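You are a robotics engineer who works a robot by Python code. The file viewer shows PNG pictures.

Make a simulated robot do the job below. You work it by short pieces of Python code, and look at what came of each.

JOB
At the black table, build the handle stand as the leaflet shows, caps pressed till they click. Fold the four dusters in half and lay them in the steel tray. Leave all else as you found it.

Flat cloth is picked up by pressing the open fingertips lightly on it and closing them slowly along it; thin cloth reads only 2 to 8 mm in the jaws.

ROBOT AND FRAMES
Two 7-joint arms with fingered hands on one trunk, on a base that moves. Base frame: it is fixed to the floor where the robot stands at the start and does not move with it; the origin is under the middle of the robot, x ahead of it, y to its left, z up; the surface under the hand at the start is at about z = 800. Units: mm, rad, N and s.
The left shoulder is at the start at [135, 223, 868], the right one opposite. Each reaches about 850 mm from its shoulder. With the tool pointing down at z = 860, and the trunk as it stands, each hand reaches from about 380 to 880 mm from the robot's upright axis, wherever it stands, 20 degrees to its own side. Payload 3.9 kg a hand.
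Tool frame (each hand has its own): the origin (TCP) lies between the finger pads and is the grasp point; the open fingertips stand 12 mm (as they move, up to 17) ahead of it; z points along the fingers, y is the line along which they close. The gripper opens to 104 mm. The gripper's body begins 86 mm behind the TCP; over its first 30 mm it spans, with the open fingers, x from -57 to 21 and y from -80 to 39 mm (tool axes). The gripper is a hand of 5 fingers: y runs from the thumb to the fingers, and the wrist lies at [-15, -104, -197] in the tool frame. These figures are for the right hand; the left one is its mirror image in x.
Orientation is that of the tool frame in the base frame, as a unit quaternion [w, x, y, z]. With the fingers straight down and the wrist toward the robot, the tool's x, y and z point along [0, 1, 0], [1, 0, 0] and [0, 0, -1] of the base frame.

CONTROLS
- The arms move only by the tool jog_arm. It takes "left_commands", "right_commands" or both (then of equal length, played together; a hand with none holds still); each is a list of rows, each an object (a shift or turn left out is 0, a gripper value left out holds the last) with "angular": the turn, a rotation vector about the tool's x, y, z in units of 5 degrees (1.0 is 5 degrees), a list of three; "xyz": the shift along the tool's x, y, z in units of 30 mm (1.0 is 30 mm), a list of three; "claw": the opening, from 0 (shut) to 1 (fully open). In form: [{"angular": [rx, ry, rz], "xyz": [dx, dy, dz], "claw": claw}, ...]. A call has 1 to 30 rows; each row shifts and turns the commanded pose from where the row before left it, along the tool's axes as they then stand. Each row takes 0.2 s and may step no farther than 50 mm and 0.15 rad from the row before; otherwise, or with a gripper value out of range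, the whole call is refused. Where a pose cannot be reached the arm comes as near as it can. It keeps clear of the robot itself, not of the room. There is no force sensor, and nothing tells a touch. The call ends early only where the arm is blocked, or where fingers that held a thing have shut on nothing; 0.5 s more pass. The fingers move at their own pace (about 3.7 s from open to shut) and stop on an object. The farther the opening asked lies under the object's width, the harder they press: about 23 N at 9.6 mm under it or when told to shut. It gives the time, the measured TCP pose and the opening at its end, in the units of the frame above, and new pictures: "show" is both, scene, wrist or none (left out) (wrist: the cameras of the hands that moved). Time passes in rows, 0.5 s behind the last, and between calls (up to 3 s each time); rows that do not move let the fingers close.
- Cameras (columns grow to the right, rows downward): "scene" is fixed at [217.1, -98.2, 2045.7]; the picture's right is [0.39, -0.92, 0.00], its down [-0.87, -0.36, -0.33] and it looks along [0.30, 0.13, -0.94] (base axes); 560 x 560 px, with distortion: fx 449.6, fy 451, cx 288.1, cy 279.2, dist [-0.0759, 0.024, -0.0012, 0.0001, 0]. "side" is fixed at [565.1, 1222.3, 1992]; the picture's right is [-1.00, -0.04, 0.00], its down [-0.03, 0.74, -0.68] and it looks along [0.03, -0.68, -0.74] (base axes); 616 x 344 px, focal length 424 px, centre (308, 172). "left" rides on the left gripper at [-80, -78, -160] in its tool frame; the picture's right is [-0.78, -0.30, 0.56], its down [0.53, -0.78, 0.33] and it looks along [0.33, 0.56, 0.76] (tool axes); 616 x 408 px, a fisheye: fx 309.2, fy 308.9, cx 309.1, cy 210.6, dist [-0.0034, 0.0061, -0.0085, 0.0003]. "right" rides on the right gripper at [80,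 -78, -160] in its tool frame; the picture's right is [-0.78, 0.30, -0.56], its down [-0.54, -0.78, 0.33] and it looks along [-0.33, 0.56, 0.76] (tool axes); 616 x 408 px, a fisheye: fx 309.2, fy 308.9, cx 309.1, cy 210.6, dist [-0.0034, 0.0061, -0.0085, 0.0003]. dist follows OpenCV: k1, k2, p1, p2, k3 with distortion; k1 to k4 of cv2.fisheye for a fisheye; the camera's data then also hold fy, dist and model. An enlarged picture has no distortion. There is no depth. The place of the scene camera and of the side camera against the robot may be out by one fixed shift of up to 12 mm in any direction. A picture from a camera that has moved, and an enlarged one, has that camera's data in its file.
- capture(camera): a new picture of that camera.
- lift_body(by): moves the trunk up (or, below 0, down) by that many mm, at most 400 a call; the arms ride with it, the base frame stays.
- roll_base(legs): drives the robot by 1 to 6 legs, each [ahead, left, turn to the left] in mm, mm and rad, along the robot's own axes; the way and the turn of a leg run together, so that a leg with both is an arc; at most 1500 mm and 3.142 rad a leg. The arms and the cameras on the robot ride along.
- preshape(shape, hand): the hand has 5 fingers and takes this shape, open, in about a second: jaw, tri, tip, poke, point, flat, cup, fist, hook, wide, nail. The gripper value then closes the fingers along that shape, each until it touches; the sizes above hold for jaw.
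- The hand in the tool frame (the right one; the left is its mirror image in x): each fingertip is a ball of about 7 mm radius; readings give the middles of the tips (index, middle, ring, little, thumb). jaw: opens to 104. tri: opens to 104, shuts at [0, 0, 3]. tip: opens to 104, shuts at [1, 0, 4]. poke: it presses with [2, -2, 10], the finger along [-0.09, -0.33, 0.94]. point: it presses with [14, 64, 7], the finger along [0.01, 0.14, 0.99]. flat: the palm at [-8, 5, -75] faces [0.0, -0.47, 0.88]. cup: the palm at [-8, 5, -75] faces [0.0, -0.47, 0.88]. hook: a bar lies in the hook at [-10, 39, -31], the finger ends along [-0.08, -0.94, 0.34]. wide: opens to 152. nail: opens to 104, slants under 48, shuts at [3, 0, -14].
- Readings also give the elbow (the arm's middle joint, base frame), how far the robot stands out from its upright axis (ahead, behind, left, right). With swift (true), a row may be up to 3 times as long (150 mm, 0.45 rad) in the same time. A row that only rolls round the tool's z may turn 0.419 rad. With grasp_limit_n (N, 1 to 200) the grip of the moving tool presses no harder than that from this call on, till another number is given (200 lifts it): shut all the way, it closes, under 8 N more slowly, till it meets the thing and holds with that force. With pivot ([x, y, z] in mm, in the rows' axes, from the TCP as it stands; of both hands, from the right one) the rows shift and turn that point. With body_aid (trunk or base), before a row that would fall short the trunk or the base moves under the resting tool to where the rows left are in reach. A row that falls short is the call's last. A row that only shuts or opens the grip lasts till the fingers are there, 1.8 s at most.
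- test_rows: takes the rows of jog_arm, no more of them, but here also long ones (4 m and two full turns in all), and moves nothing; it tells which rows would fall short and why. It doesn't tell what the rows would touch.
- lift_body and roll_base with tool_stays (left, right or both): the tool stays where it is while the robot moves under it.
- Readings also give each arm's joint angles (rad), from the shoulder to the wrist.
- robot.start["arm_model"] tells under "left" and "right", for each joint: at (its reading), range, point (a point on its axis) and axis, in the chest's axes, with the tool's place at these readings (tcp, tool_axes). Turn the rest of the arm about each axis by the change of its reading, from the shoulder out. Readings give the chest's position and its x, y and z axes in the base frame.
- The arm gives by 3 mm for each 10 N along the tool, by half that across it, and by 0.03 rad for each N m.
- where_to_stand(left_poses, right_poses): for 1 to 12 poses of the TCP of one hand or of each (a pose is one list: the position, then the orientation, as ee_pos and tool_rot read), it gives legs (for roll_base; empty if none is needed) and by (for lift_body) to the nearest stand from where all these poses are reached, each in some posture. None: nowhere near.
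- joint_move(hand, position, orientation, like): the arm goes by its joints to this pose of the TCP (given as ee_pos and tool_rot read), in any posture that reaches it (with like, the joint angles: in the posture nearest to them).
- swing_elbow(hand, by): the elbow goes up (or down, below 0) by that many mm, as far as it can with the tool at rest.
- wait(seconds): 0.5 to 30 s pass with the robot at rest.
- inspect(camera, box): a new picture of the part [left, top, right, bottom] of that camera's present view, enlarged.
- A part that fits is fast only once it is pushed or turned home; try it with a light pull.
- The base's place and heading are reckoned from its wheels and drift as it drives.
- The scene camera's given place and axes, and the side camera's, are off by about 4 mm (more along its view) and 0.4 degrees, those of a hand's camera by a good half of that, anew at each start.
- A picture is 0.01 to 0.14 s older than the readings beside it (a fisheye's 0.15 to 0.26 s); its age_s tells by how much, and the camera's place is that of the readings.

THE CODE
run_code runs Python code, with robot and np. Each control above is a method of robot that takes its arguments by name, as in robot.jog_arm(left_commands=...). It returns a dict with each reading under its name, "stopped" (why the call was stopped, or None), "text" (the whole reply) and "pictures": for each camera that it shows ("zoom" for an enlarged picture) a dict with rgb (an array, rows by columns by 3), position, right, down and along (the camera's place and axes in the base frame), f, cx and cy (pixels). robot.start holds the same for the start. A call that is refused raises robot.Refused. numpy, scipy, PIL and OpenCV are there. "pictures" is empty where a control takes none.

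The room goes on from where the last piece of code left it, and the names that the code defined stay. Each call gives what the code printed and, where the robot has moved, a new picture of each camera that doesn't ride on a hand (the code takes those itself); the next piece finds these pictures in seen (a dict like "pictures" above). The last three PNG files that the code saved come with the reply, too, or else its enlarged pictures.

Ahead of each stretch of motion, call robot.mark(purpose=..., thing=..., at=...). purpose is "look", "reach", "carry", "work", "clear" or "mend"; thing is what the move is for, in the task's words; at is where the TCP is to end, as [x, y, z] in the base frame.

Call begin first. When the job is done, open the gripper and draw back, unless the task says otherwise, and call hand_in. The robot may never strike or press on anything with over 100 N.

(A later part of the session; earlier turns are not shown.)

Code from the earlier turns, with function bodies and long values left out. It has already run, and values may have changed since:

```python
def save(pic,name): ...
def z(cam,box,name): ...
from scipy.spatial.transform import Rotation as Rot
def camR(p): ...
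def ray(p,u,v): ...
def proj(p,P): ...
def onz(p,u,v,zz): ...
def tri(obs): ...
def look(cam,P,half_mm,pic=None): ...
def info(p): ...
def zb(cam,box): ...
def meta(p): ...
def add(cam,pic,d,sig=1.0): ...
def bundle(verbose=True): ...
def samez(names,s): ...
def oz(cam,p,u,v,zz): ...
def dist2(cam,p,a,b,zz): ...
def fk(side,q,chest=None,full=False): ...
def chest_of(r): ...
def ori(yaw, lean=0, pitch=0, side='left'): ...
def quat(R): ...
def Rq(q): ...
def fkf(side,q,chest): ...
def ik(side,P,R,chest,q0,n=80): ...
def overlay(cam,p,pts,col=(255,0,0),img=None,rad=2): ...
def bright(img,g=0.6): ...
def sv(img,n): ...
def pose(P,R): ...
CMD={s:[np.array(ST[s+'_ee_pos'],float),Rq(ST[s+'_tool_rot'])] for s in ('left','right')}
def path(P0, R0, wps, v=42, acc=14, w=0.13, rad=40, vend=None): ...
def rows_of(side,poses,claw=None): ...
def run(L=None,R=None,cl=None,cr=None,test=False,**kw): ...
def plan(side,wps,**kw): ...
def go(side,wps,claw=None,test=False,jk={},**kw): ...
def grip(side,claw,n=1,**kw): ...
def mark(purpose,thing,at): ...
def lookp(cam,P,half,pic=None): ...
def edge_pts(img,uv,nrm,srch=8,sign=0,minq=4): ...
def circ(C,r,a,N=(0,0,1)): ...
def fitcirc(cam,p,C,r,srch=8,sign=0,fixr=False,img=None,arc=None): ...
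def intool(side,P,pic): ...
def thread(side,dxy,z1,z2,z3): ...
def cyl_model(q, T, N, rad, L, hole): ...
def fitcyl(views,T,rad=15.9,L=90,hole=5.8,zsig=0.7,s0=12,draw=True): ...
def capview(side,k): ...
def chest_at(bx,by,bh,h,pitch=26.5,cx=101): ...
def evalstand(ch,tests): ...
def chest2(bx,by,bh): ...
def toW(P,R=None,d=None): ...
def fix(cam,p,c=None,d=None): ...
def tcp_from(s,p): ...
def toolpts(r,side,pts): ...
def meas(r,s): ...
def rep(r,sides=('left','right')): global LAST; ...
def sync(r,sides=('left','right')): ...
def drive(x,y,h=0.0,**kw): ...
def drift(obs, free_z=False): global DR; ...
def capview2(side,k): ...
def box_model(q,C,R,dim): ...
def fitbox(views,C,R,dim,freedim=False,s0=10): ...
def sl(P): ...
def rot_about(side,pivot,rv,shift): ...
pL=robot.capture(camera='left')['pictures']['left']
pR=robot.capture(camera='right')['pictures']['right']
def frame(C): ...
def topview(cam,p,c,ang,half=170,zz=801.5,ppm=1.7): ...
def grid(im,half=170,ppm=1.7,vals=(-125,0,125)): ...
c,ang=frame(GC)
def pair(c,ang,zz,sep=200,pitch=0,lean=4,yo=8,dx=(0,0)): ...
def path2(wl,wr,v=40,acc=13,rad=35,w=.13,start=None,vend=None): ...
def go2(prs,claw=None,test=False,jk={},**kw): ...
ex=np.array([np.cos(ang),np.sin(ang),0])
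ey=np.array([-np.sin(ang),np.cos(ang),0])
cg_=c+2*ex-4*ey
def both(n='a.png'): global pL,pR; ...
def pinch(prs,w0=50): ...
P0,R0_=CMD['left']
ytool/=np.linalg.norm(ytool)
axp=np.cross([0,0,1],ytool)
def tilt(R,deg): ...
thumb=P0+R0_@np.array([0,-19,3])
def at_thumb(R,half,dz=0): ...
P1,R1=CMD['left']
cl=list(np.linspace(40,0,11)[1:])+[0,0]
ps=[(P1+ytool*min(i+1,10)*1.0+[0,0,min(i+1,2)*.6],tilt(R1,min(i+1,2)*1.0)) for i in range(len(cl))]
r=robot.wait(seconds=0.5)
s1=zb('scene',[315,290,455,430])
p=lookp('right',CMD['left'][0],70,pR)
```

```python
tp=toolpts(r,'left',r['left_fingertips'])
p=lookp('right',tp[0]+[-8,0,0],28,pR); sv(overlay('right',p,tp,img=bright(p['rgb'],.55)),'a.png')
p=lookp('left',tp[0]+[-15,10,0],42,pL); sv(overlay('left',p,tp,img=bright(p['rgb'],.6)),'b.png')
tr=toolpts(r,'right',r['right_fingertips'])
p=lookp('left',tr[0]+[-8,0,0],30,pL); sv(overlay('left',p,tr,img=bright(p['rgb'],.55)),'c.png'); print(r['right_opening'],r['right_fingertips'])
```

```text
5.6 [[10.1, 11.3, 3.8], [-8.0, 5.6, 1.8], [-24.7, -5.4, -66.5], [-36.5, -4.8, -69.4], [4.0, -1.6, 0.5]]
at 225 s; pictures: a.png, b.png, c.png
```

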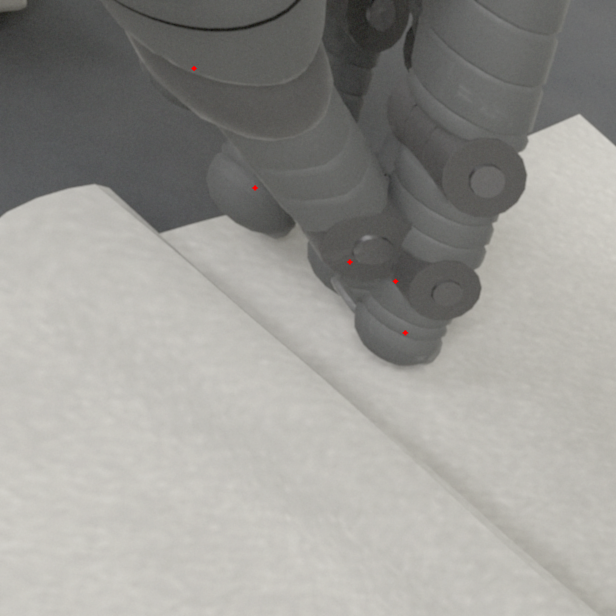

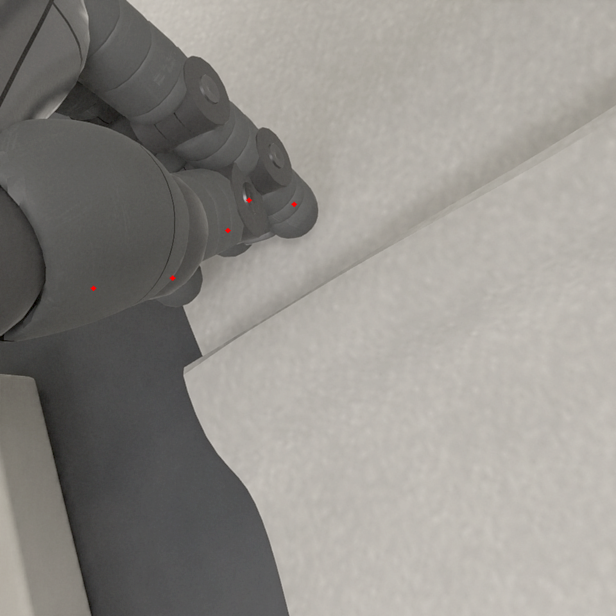

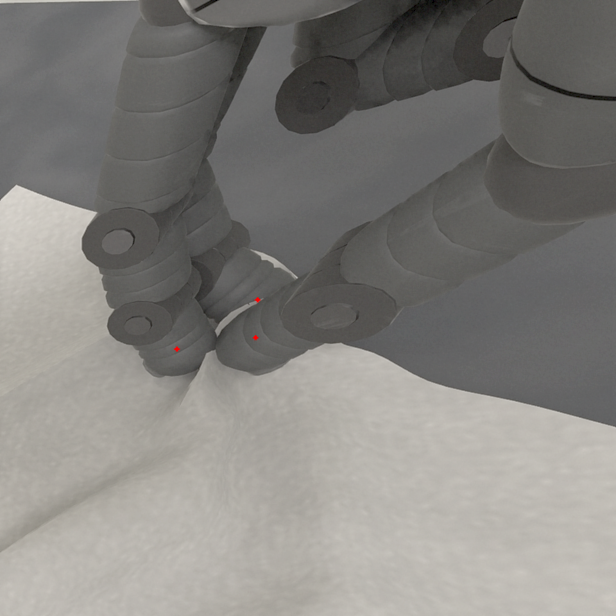

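```python
def dpos(x,y,zz): P=c+x*ex+y*ey; return np.array([P[0],P[1],zz])
Rd=pair(cg_,ang,811,pitch=-3,lean=0,yo=4)['left'][1]
def fing(x,y,zz,R,half): return (dpos(x,y,zz)-R@np.array([2,half,4]),R)   # index/middle ball centre at the given place
mark('mend','grey duster',fing(-85,88,810,Rd,35)[0])
P1=CMD['left'][0]
ps=plan('left',[(P1+[0,0,32],None),fing(-48,88,835,Rd,35)],v=16,acc=8,rad=15); ps+=path(*ps[-1],[fing(-48,88,815,Rd,35)],v=6,acc=4); ps+=path(*ps[-1],[fing(-48,88,809.3,Rd,35)],v=2,acc=2)
r=run(L=ps,cl=[0,0]+[56]*(len(ps)-2)); r=robot.wait(seconds=0.5); rep(r,['left']); print(r['left_fingertips'])
def rel(r,s): print(s,(toolpts(r,s,r[s+'_fingertips'])-c)@np.array([ex,ey,[0,0,1]]).T+[0,0,c[2]])
rel(r,'left'); both()
tp=toolpts(r,'left',r['left_fingertips']); p=lookp('right',tp[0]+[-8,0,0],50,pR); sv(overlay('right',p,tp,img=bright(p['rgb'],.7)),'b.png')
```

```text
t 227.1 stopped stopped in row 2 (left hand): the held thing left the tool; the commanded pose is now the measured one chest [44.2, -60.2, 1114.4] base [47.1, -61.3, 0.018]
left [ 544.43 -180.67  821.71] meas-cmd [103.37 -14.12   6.58] [-2.27 -3.62 -4.12] open 0.0 q [1.71, -0.007, -1.92, 1.545, 0.913, -1.093, 1.581] elb [407.0, 150.0, 1119.0]
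t 227.8 stopped None chest [44.1, -60.2, 1114.4] base [47.1, -61.3, 0.018]
left [ 544.43 -180.77  821.71] meas-cmd [103.37 -14.22   6.58] [-2.27 -3.62 -4.12] open 0.0 q [1.71, -0.007, -1.92, 1.545, 0.913, -1.093, 1.581] elb [407.0, 150.0, 1119.0]
[[-7.5, -0.4, 2.9], [12.8, 5.6, 5.4], [27.9, 3.8, 0.7], [43.0, 5.9, -12.9], [3.2, 1.6, -1.1]]
left [[ 20.07  77.63 819.02]
 [ 28.93  96.79 816.04]
 [ 29.23 112.13 820.27]
 [ 33.27 127.2  833.45]
 [ 23.51  88.06 822.74]]
at 228 s; pictures: scene, side, a.png, b.png
```

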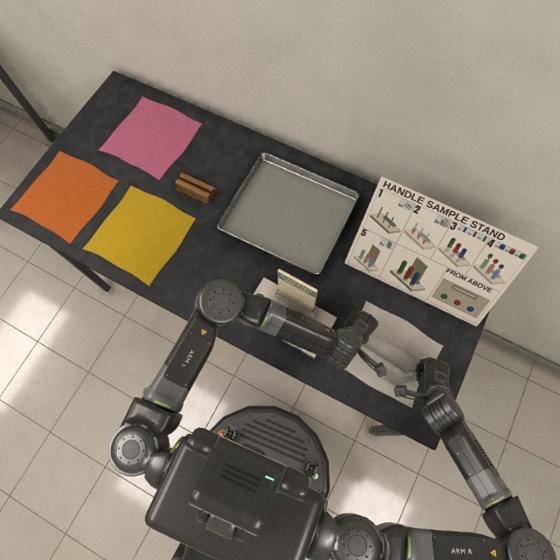

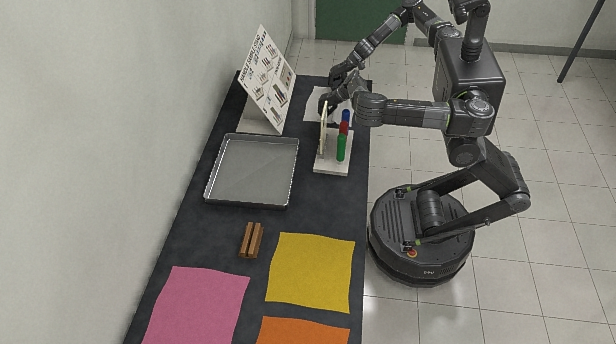

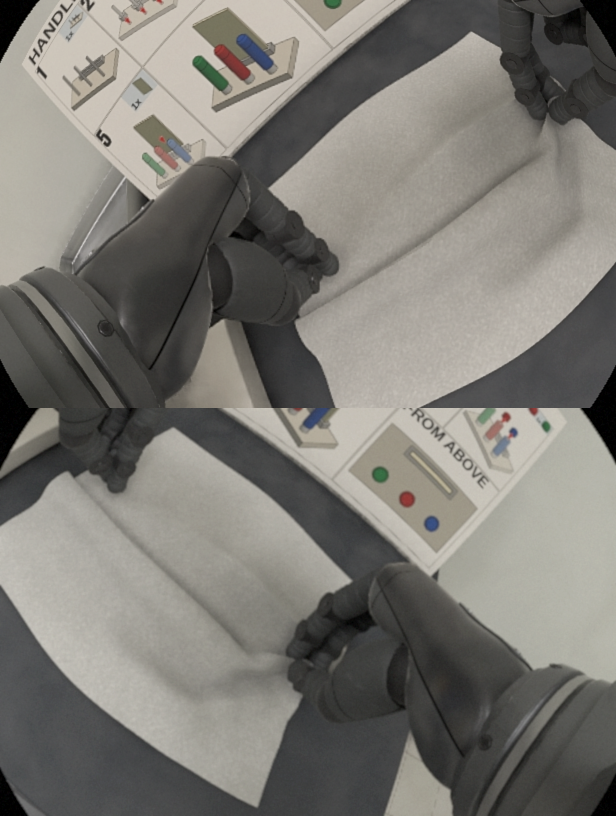

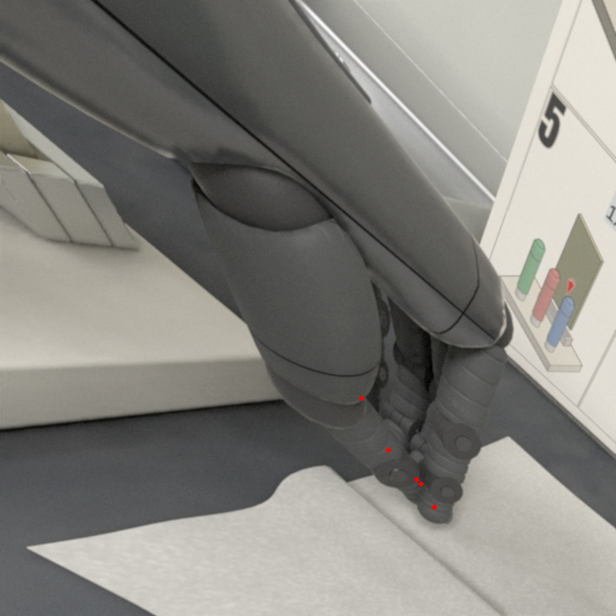

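```python
_run=run
def run(*a_,**k):
    r=_run(*a_,**k)
    if r and r['stopped']: sync(r,[s for s in ('left','right') if s in r['stopped']] or ('left','right'))
    return r
sync(r,['left'])
P1=CMD['left'][0]
ps=plan('left',[(P1+[0,0,18],None),fing(-48,88,835,Rd,35)],v=16,acc=8,rad=15); ps+=path(*ps[-1],[fing(-48,88,815,Rd,35)],v=6,acc=4); ps+=path(*ps[-1],[fing(-48,88,809.3,Rd,35)],v=2,acc=2)
r=run(L=ps,cl=56); r=robot.wait(seconds=0.5); rep(r,['left']); print(r['left_fingertips'])
rel(r,'left'); both()
tp=toolpts(r,'left',r['left_fingertips']); p=lookp('right',tp[0]+[-8,0,0],50,pR); sv(overlay('right',p,tp,img=bright(p['rgb'],.7)),'b.png')
```

```text
t 232.0 stopped None chest [43.9, -60.0, 1114.5] base [47.1, -61.3, 0.018]
left [ 441.35 -166.    814.61] meas-cmd [ 0.29  0.55 -0.52] [-0.05 -0.08  0.08] open 56.1 q [1.723, -0.023, -1.922, 1.841, 0.918, -1.332, 1.862] elb [406.0, 145.0, 1123.0]
t 232.5 stopped None chest [43.7, -60.0, 1114.5] base [47.1, -61.3, 0.018]
left [ 441.35 -166.1   814.91] meas-cmd [ 0.29  0.45 -0.22] [ 0.02 -0.17  0.08] open 55.8 q [1.723, -0.024, -1.922, 1.843, 0.916, -1.333, 1.862] elb [406.0, 145.0, 1123.0]
[[-6.4, 35.1, 4.7], [11.5, 34.1, 4.1], [27.3, 36.4, -0.1], [42.1, 36.9, -12.0], [-0.2, -35.6, 3.7]]
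left [[ -48.25   80.14  808.5 ]
 [ -47.99   98.07  809.1 ]
 [ -44.41  113.67  813.13]
 [ -42.31  128.39  824.95]
 [-118.22   91.16  812.97]]
at 232 s; pictures: scene, side, a.png, b.png
```

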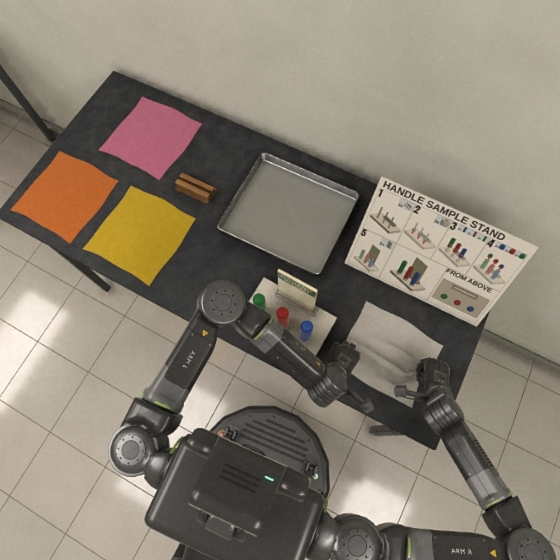

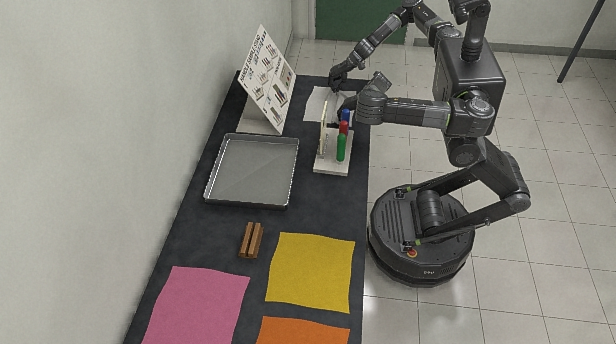

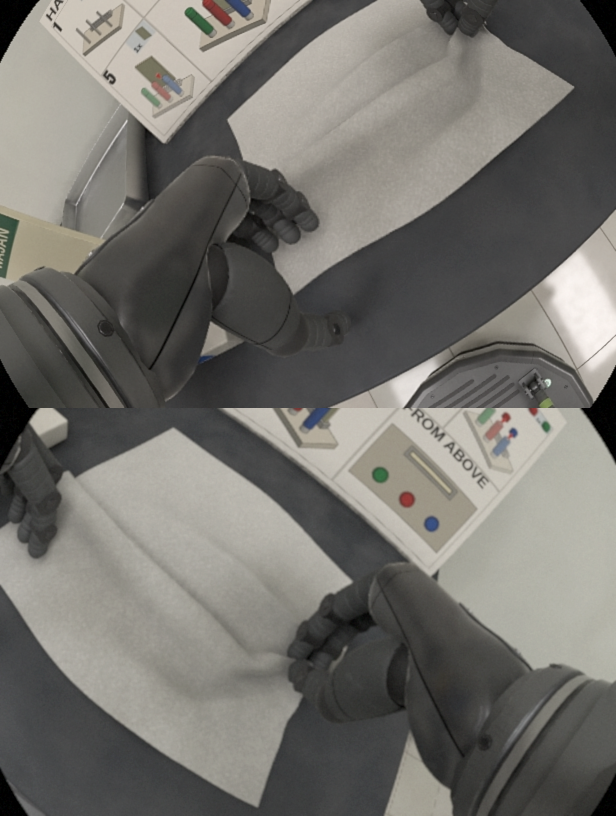

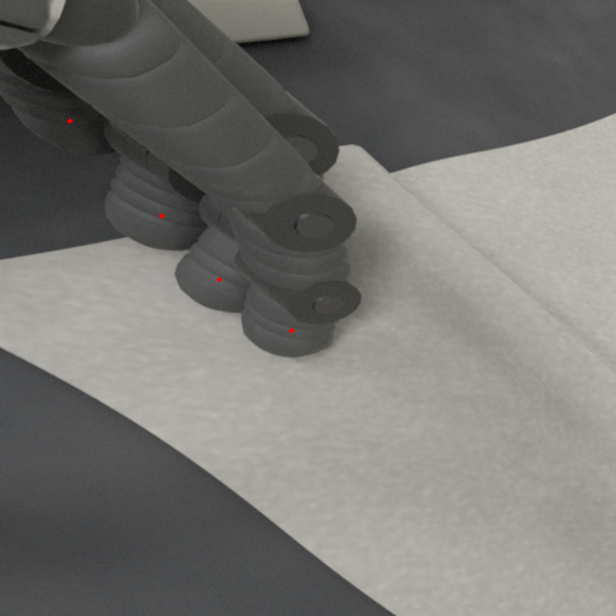

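```python
def corner_FL():
    global s1
    s1=zb('scene',[315,290,455,430]); sv(grid(topview('scene',s1,c,ang)),'b.png')
r=go('left',[fing(-68,88,808.9,Rd,35)],v=4,acc=3); rel(r,'left'); both()
sv(np.hstack([grid(topview('left',pL,c,ang)),grid(topview('right',pR,c,ang))]),'b.png')
```

```text
t 234.0 stopped None chest [44.2, -60.1, 1113.8] base [47.2, -61.3, 0.018]
left [ 422.75 -164.47  814.51] meas-cmd [ 1.58 -0.01 -0.22] [-0.08 -0.4   0.08] open 56.1 q [1.67, -0.016, -1.878, 1.899, 0.873, -1.421, 1.878] elb [407.0, 147.0, 1106.0]
left [[ -66.89   79.81  808.26]
 [ -66.63   97.74  808.83]
 [ -63.07  113.35  812.86]
 [ -61.02  128.09  824.67]
 [-136.88   90.84  812.42]]
at 234 s; pictures: scene, side, a.png, b.png
```

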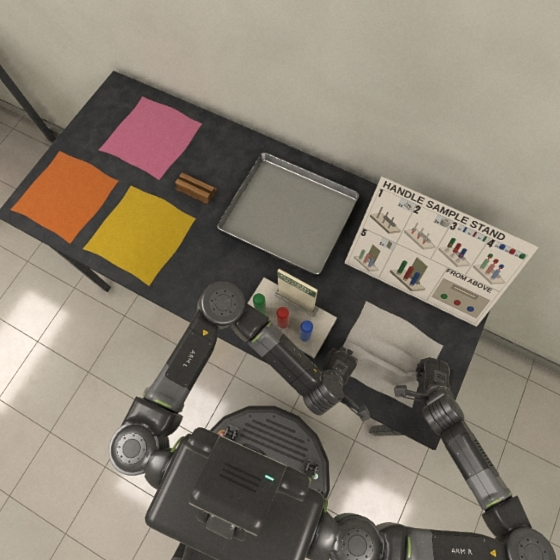

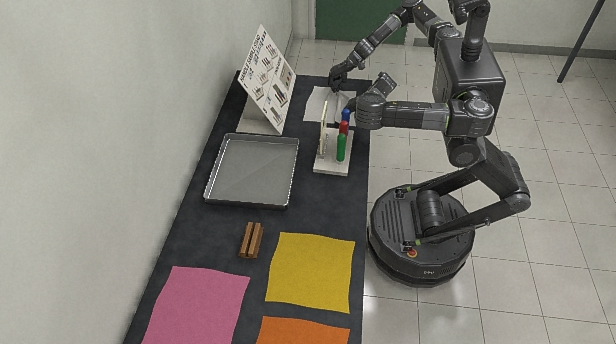

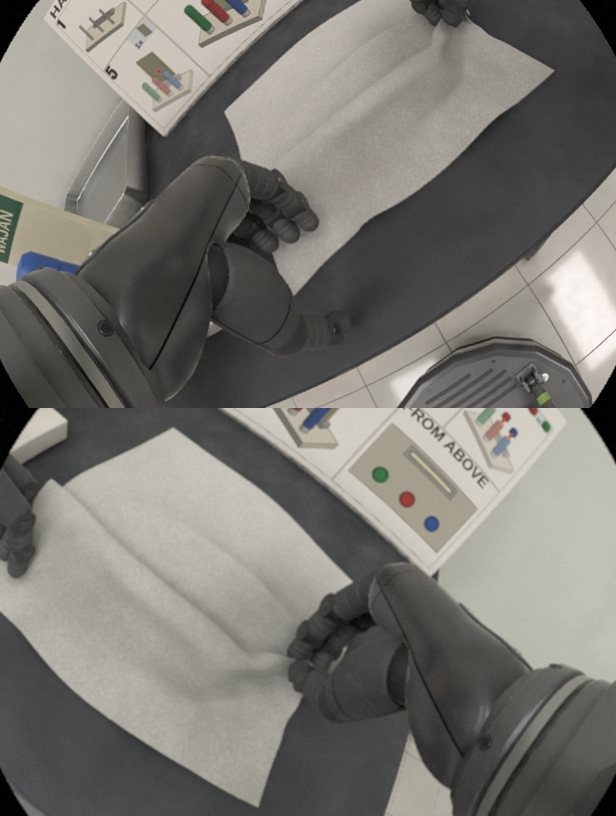

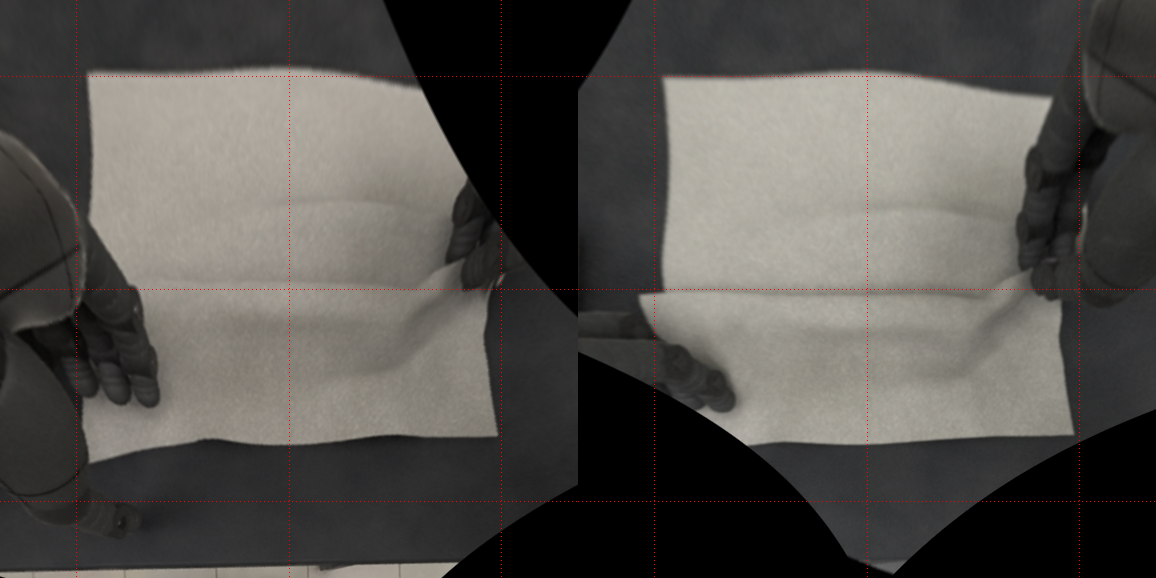

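```python
r=go('left',[fing(-92,88,808.9,Rd,35)],v=5,acc=3)
pL=robot.capture(camera='left')['pictures']['left']; sv(grid(topview('left',pL,c,ang)),'c.png')
Rn=pair(cg_,ang,811,pitch=0,lean=1,yo=8)['left'][1]
mark('reach','grey duster',dpos(2,91,812))
P1=CMD['left'][0]
ps=plan('left',[(P1+[0,0,22],None),(dpos(2,91,836),Rn),(dpos(2,91,818),None)],v=18,acc=8,rad=12); ps+=path(*ps[-1],[(dpos(2,91,812.3),None)],v=2,acc=2)
r=run(L=ps,cl=56); r=robot.wait(seconds=0.5); rep(r,['left']); rel(r,'left'); both()
sv(np.hstack([grid(topview('left',pL,c,ang)),grid(topview('right',pR,c,ang))]),'b.png')
```

```text
t 235.8 stopped None chest [44.0, -60.1, 1114.3] base [47.1, -61.3, 0.018]
left [ 397.96 -161.83  815.11] meas-cmd [0.66 0.13 0.38] [-0.07 -0.24  0.08] open 56.4 q [1.611, -0.014, -1.84, 1.967, 0.833, -1.517, 1.902] elb [406.0, 148.0, 1088.0]
t 239.0 stopped None chest [43.9, -60.0, 1114.4] base [47.1, -61.3, 0.018]
left [ 526.24 -172.44  813.31] meas-cmd [0.58 0.41 1.01] [ 0.01 -0.12  0.09] open 56.4 q [1.606, 0.037, -1.82, 1.607, 0.827, -1.213, 1.545] elb [406.0, 164.0, 1087.0]
t 239.5 stopped None chest [43.9, -60.0, 1114.4] base [47.1, -61.3, 0.018]
left [ 526.24 -172.44  813.21] meas-cmd [0.58 0.41 0.91] [-0.08 -0.19  0.09] open 56.4 q [1.606, 0.037, -1.82, 1.609, 0.826, -1.213, 1.545] elb [406.0, 164.0, 1087.0]
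left [[ 36.42  80.22 808.75]
 [ 38.28  97.25 810.04]
 [ 42.35 113.5  812.95]
 [ 44.87 128.3  824.58]
 [-32.75  96.11 809.39]]
at 239 s; pictures: scene, side, c.png, a.png, b.png
```

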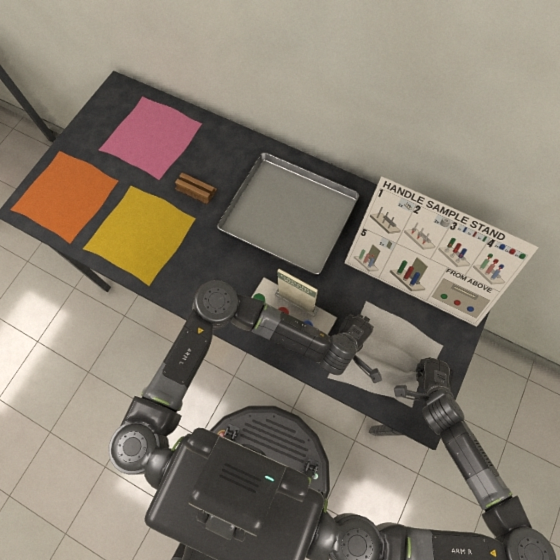

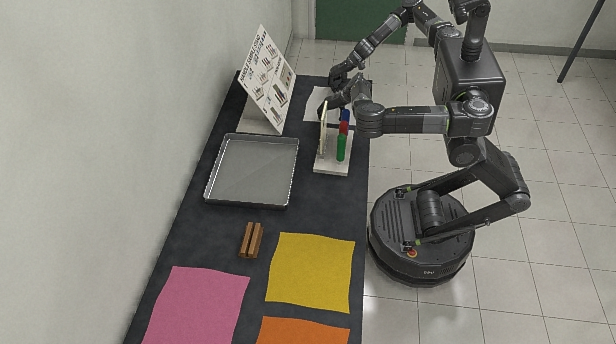

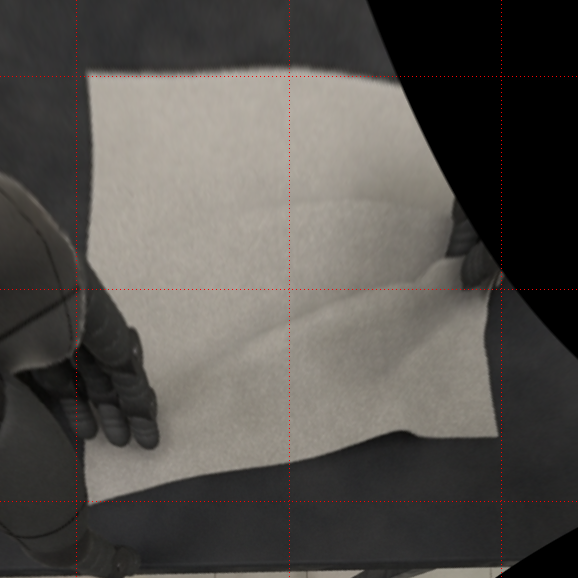

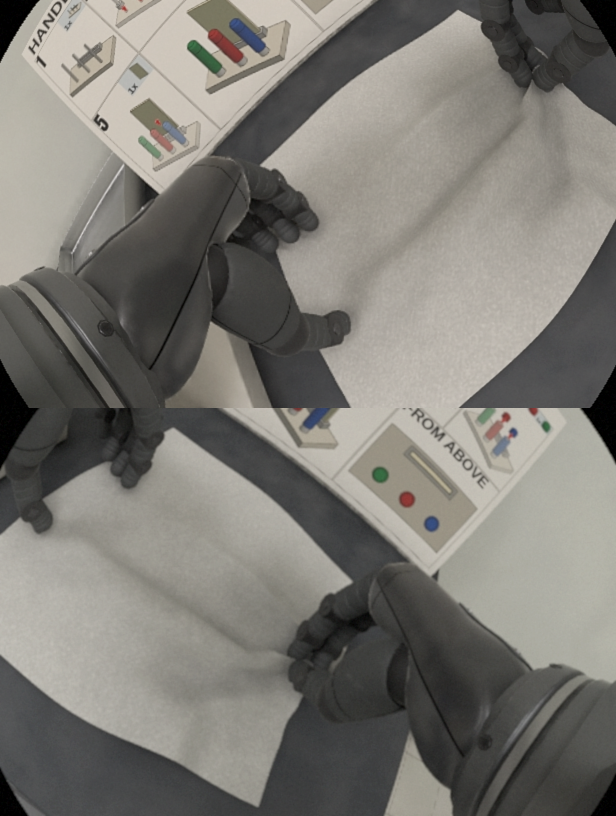

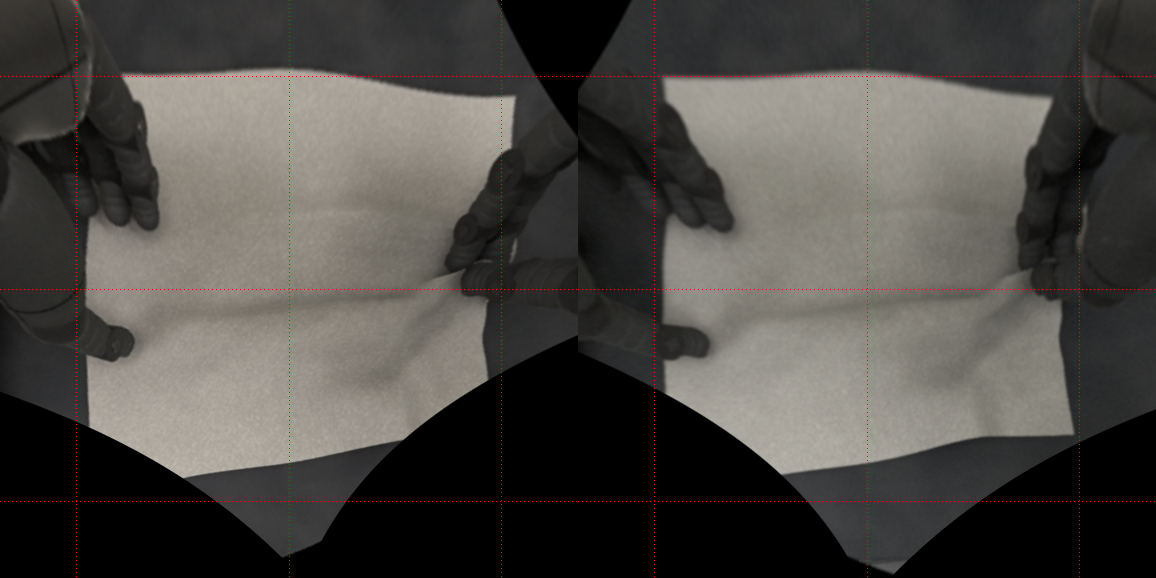

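```python
cl=list(np.linspace(56,31,8)[1:])
r=run(L=[(CMD['left'][0]+[0,0,.2],CMD['left'][1])]*len(cl),cl=cl); rel(r,'left'); both()
sv(np.hstack([grid(topview('left',pL,c,ang)),grid(topview('right',pR,c,ang))]),'b.png')
s1=zb('scene',[315,290,455,430]); sv(grid(topview('scene',s1,c,ang)),'c.png')
```

```text
t 242.7 stopped stopped in row 7 (left hand): the held thing left the tool; the commanded pose is now the measured one chest [44.1, -60.1, 1114.3] base [47.1, -61.3, 0.018]
left [ 526.54 -172.75  813.71] meas-cmd [0.88 0.11 1.21] [0.12 0.11 0.08] open 29.4 q [1.606, 0.035, -1.819, 1.604, 0.833, -1.215, 1.539] elb [406.0, 164.0, 1087.0]
left [[ 23.61  82.19 809.56]
 [ 26.72  98.73 809.89]
 [ 29.67 114.84 813.42]
 [ 34.37 130.24 825.77]
 [-19.69  94.6  811.16]]
at 243 s; pictures: scene, side, a.png, b.png, c.png
```

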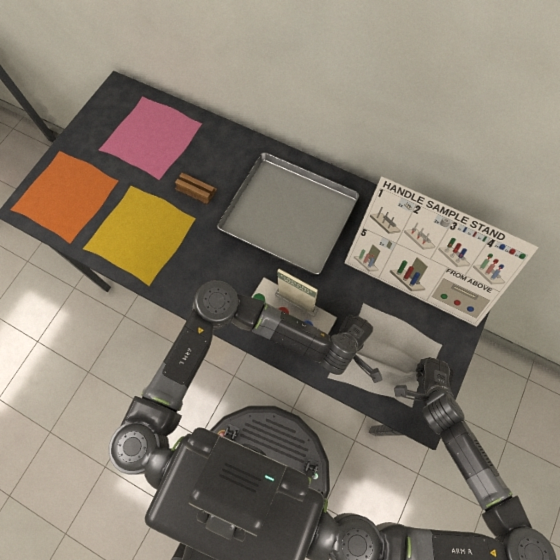

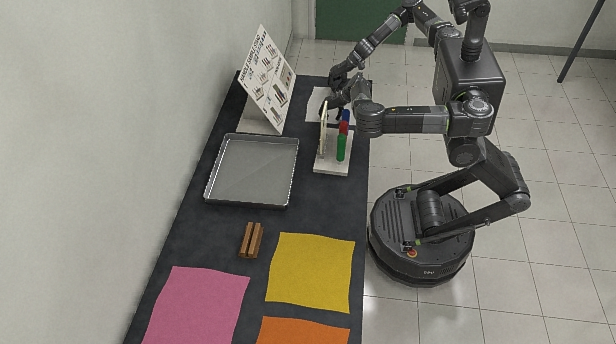

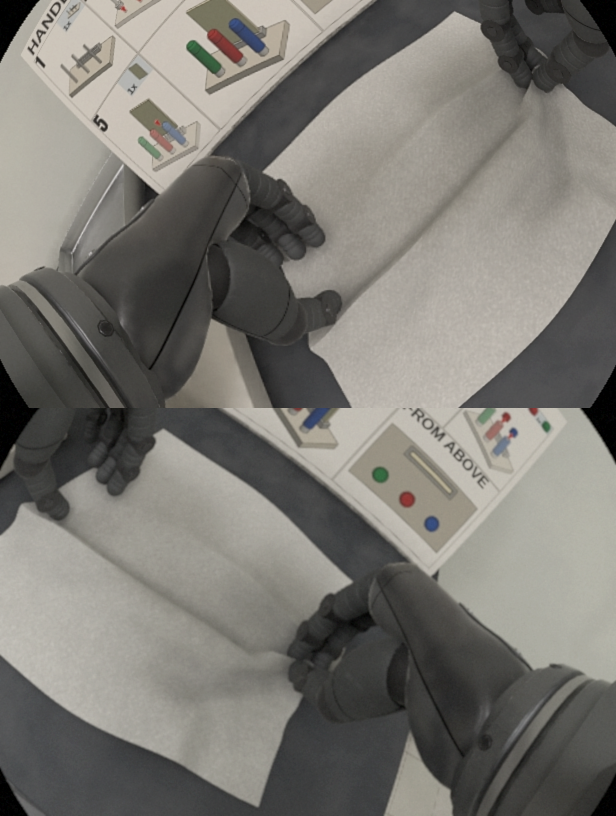

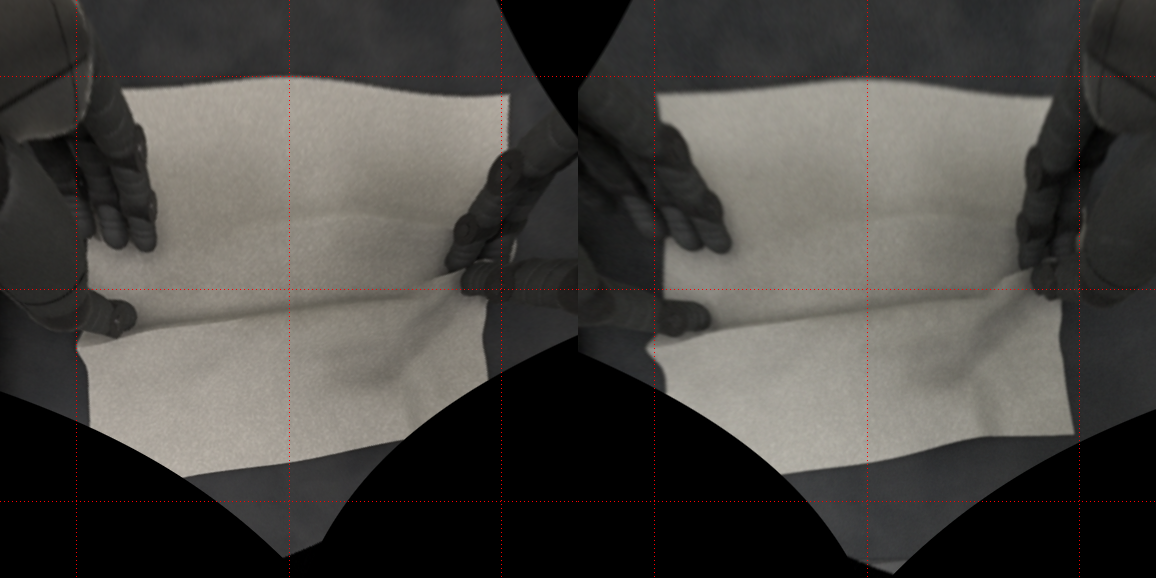

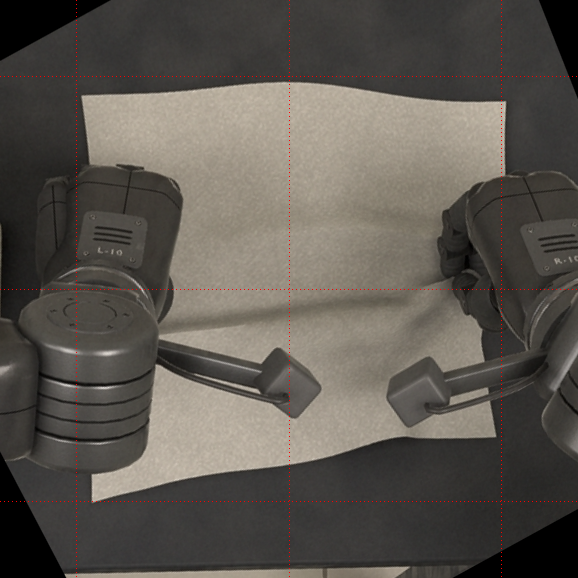

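```python
mark('mend','grey duster',dpos(2,91,812))
Pn=dpos(2,91,812.5); cl=list(np.linspace(31,58,8)[1:])
r=run(L=[(Pn,Rn)]*len(cl),cl=cl)
Rn2=pair(cg_,ang,811,pitch=0.9,lean=1,yo=8)['left'][1]
r=run(L=[(dpos(2,91,812.1),Rn2)]*2,cl=58); rel(r,'left'); both()
sv(np.hstack([grid(topview('left',pL,c,ang)),grid(topview('right',pR,c,ang))]),'b.png')
s1=zb('scene',[315,290,455,430]); sv(grid(topview('scene',s1,c,ang)),'c.png')
```

```text
t 244.8 stopped None chest [44.1, -60.1, 1114.4] base [47.1, -61.3, 0.018]
left [ 526.04 -172.94  813.21] meas-cmd [ 0.38 -0.09  0.71] [ 0.1  -0.05  0.09] open 49.2 q [1.604, 0.035, -1.819, 1.606, 0.829, -1.215, 1.543] elb [406.0, 164.0, 1086.0]
t 246.2 stopped None chest [43.9, -60.2, 1114.4] base [47.1, -61.3, 0.018]
left [ 525.44 -173.24  812.91] meas-cmd [-0.22 -0.38  0.81] [-0.   -0.03  0.  ] open 58.1 q [1.602, 0.037, -1.824, 1.618, 0.805, -1.216, 1.559] elb [406.0, 164.0, 1086.0]
left [[ 36.    79.07 809.78]
 [ 38.53  96.98 809.01]
 [ 42.11 112.21 813.8 ]
 [ 45.91 128.3  824.47]
 [-36.05  96.09 810.39]]
at 246 s; pictures: scene, side, a.png, b.png, c.png
```

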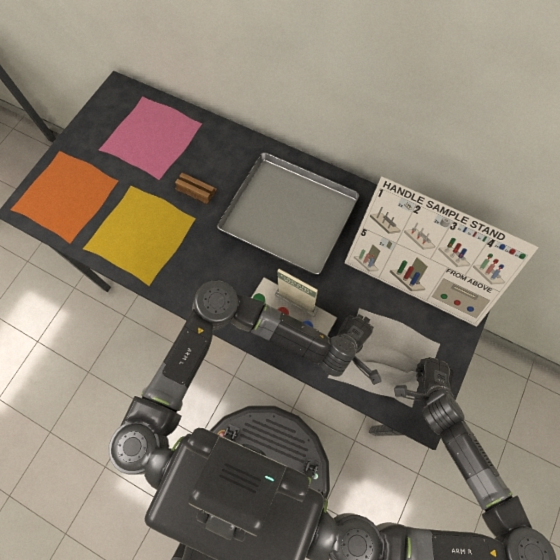

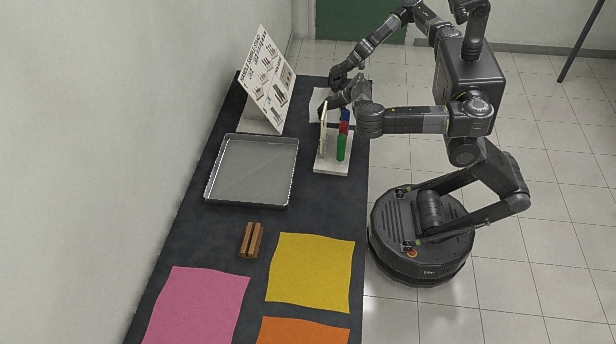

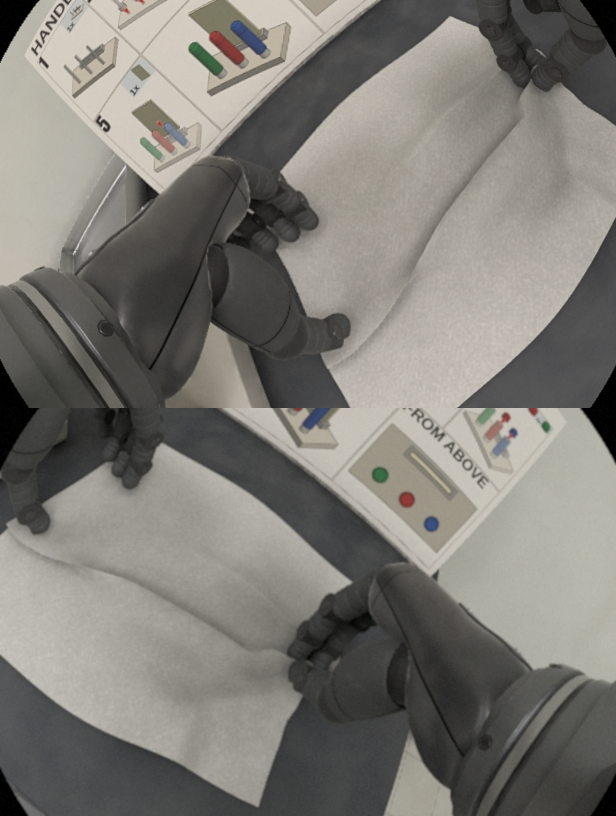

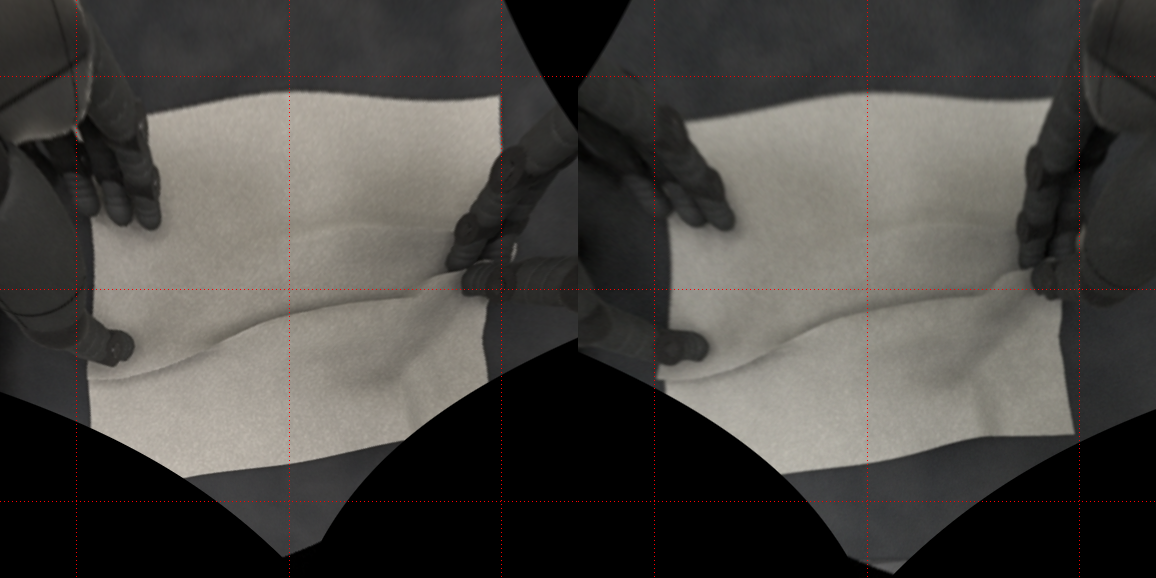

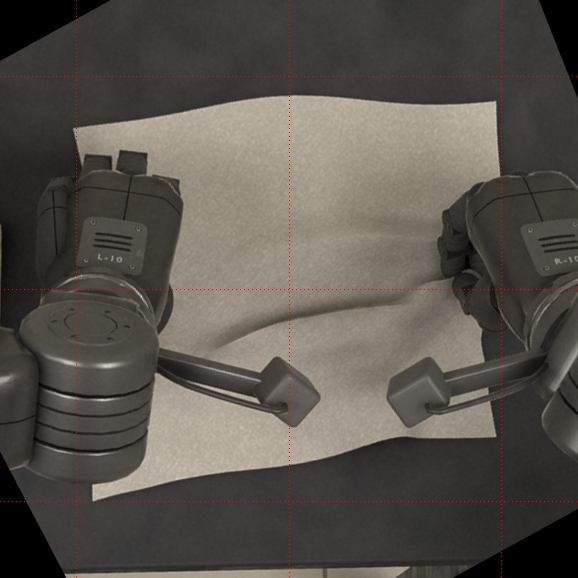

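```python
r=go('left',[(dpos(26,91,812.1),Rn2)],v=5,acc=3); rel(r,'left'); both()
sv(np.hstack([grid(topview('left',pL,c,ang)),grid(topview('right',pR,c,ang))]),'b.png')
s1=zb('scene',[315,290,455,430]); sv(grid(topview('scene',s1,c,ang)),'c.png')
```

```text
t 247.9 stopped None chest [43.3, -59.9, 1114.4] base [47.1, -61.3, 0.018]
left [ 546.83 -176.28  813.11] meas-cmd [-2.7  -0.92  1.01] [0.02 0.13 0.  ] open 56.4 q [1.595, 0.023, -1.812, 1.525, 0.833, -1.175, 1.487] elb [406.0, 159.0, 1084.0]
left [[ 57.59  78.28 809.88]
 [ 59.21  96.22 809.19]
 [ 63.71 111.42 813.88]
 [ 67.54 127.51 824.55]
 [-12.38  94.9  809.83]]
at 248 s; pictures: scene, side, a.png, b.png, c.png
```

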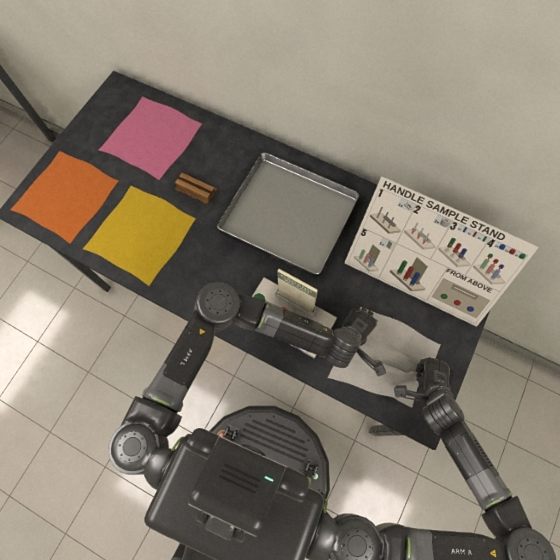

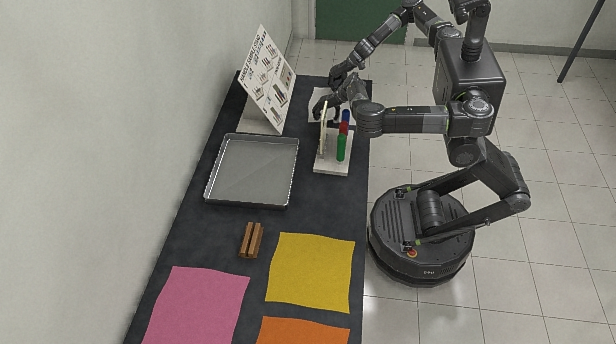

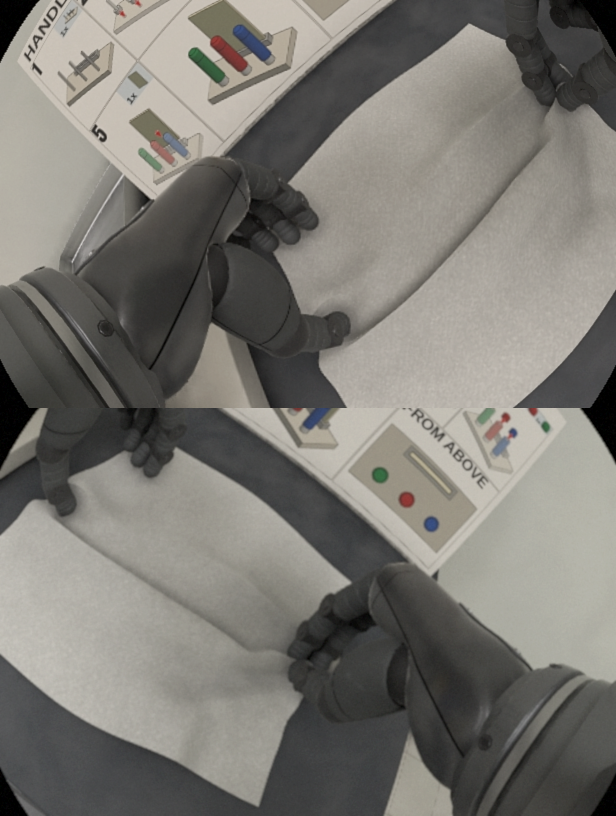

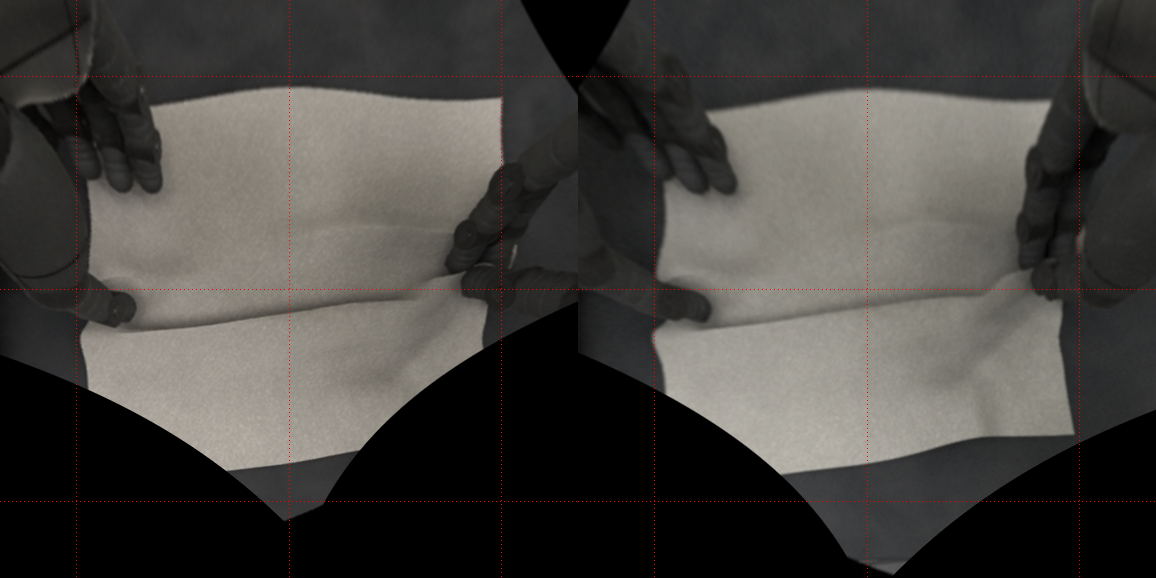

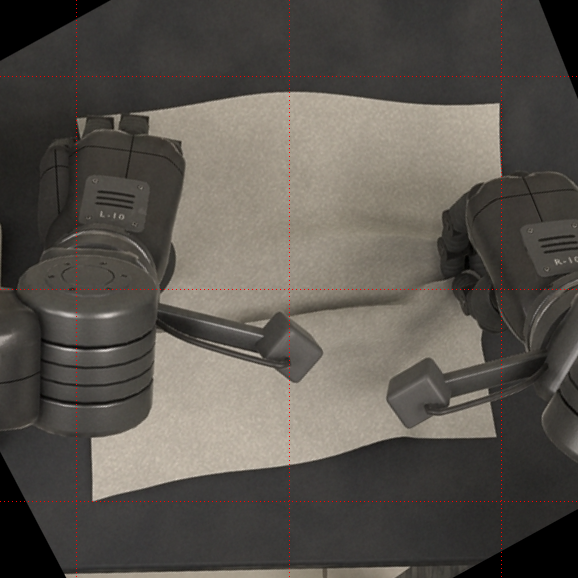

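```python
def Rp(p_,side='left',lean=1,yo=8,an=None): return pair(cg_,ang if an is None else an,811,pitch=p_,lean=lean,yo=yo)[side][1]
P1=CMD['left'][0]
ps=plan('left',[(P1+[0,0,24],None),(dpos(-10,91,836),Rp(1.6)),(dpos(-10,91,818),None)],v=14,acc=7,rad=10); ps+=path(*ps[-1],[(dpos(-10,91,812.4),None)],v=2,acc=2)
cl=[58,58]+[46]*(len(ps)-2)
r=run(L=ps,cl=cl); r=robot.wait(seconds=0.5); rep(r,['left']); rel(r,'left'); both()
sv(np.hstack([grid(topview('left',pL,c,ang)),grid(topview('right',pR,c,ang))]),'b.png')
tp=toolpts(r,'left',r['left_fingertips']); p=lookp('right',CMD['left'][0],60,pR); sv(overlay('right',p,tp,img=bright(p['rgb'],.9)),'c.png')
```

```text
t 250.2 stopped None chest [44.0, -60.0, 1114.1] base [47.1, -61.3, 0.018]
left [ 513.24 -171.82  813.71] meas-cmd [-0.48 -0.22  1.31] [-0.03 -0.14  0.1 ] open 45.5 q [1.597, 0.044, -1.822, 1.672, 0.771, -1.255, 1.599] elb [406.0, 167.0, 1083.0]
t 250.7 stopped None chest [44.0, -60.0, 1114.0] base [47.1, -61.3, 0.018]
left [ 513.24 -171.82  813.61] meas-cmd [-0.48 -0.22  1.21] [-0.01  0.02  0.1 ] open 45.5 q [1.597, 0.044, -1.822, 1.672, 0.775, -1.255, 1.597] elb [406.0, 166.0, 1083.0]
left [[ 18.85  80.75 810.22]
 [ 21.33  97.77 809.69]
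 [ 24.28 113.37 813.99]
 [ 27.54 129.03 825.9 ]
 [-41.25  95.17 809.86]]
at 251 s; pictures: scene, side, a.png, b.png, c.png
```

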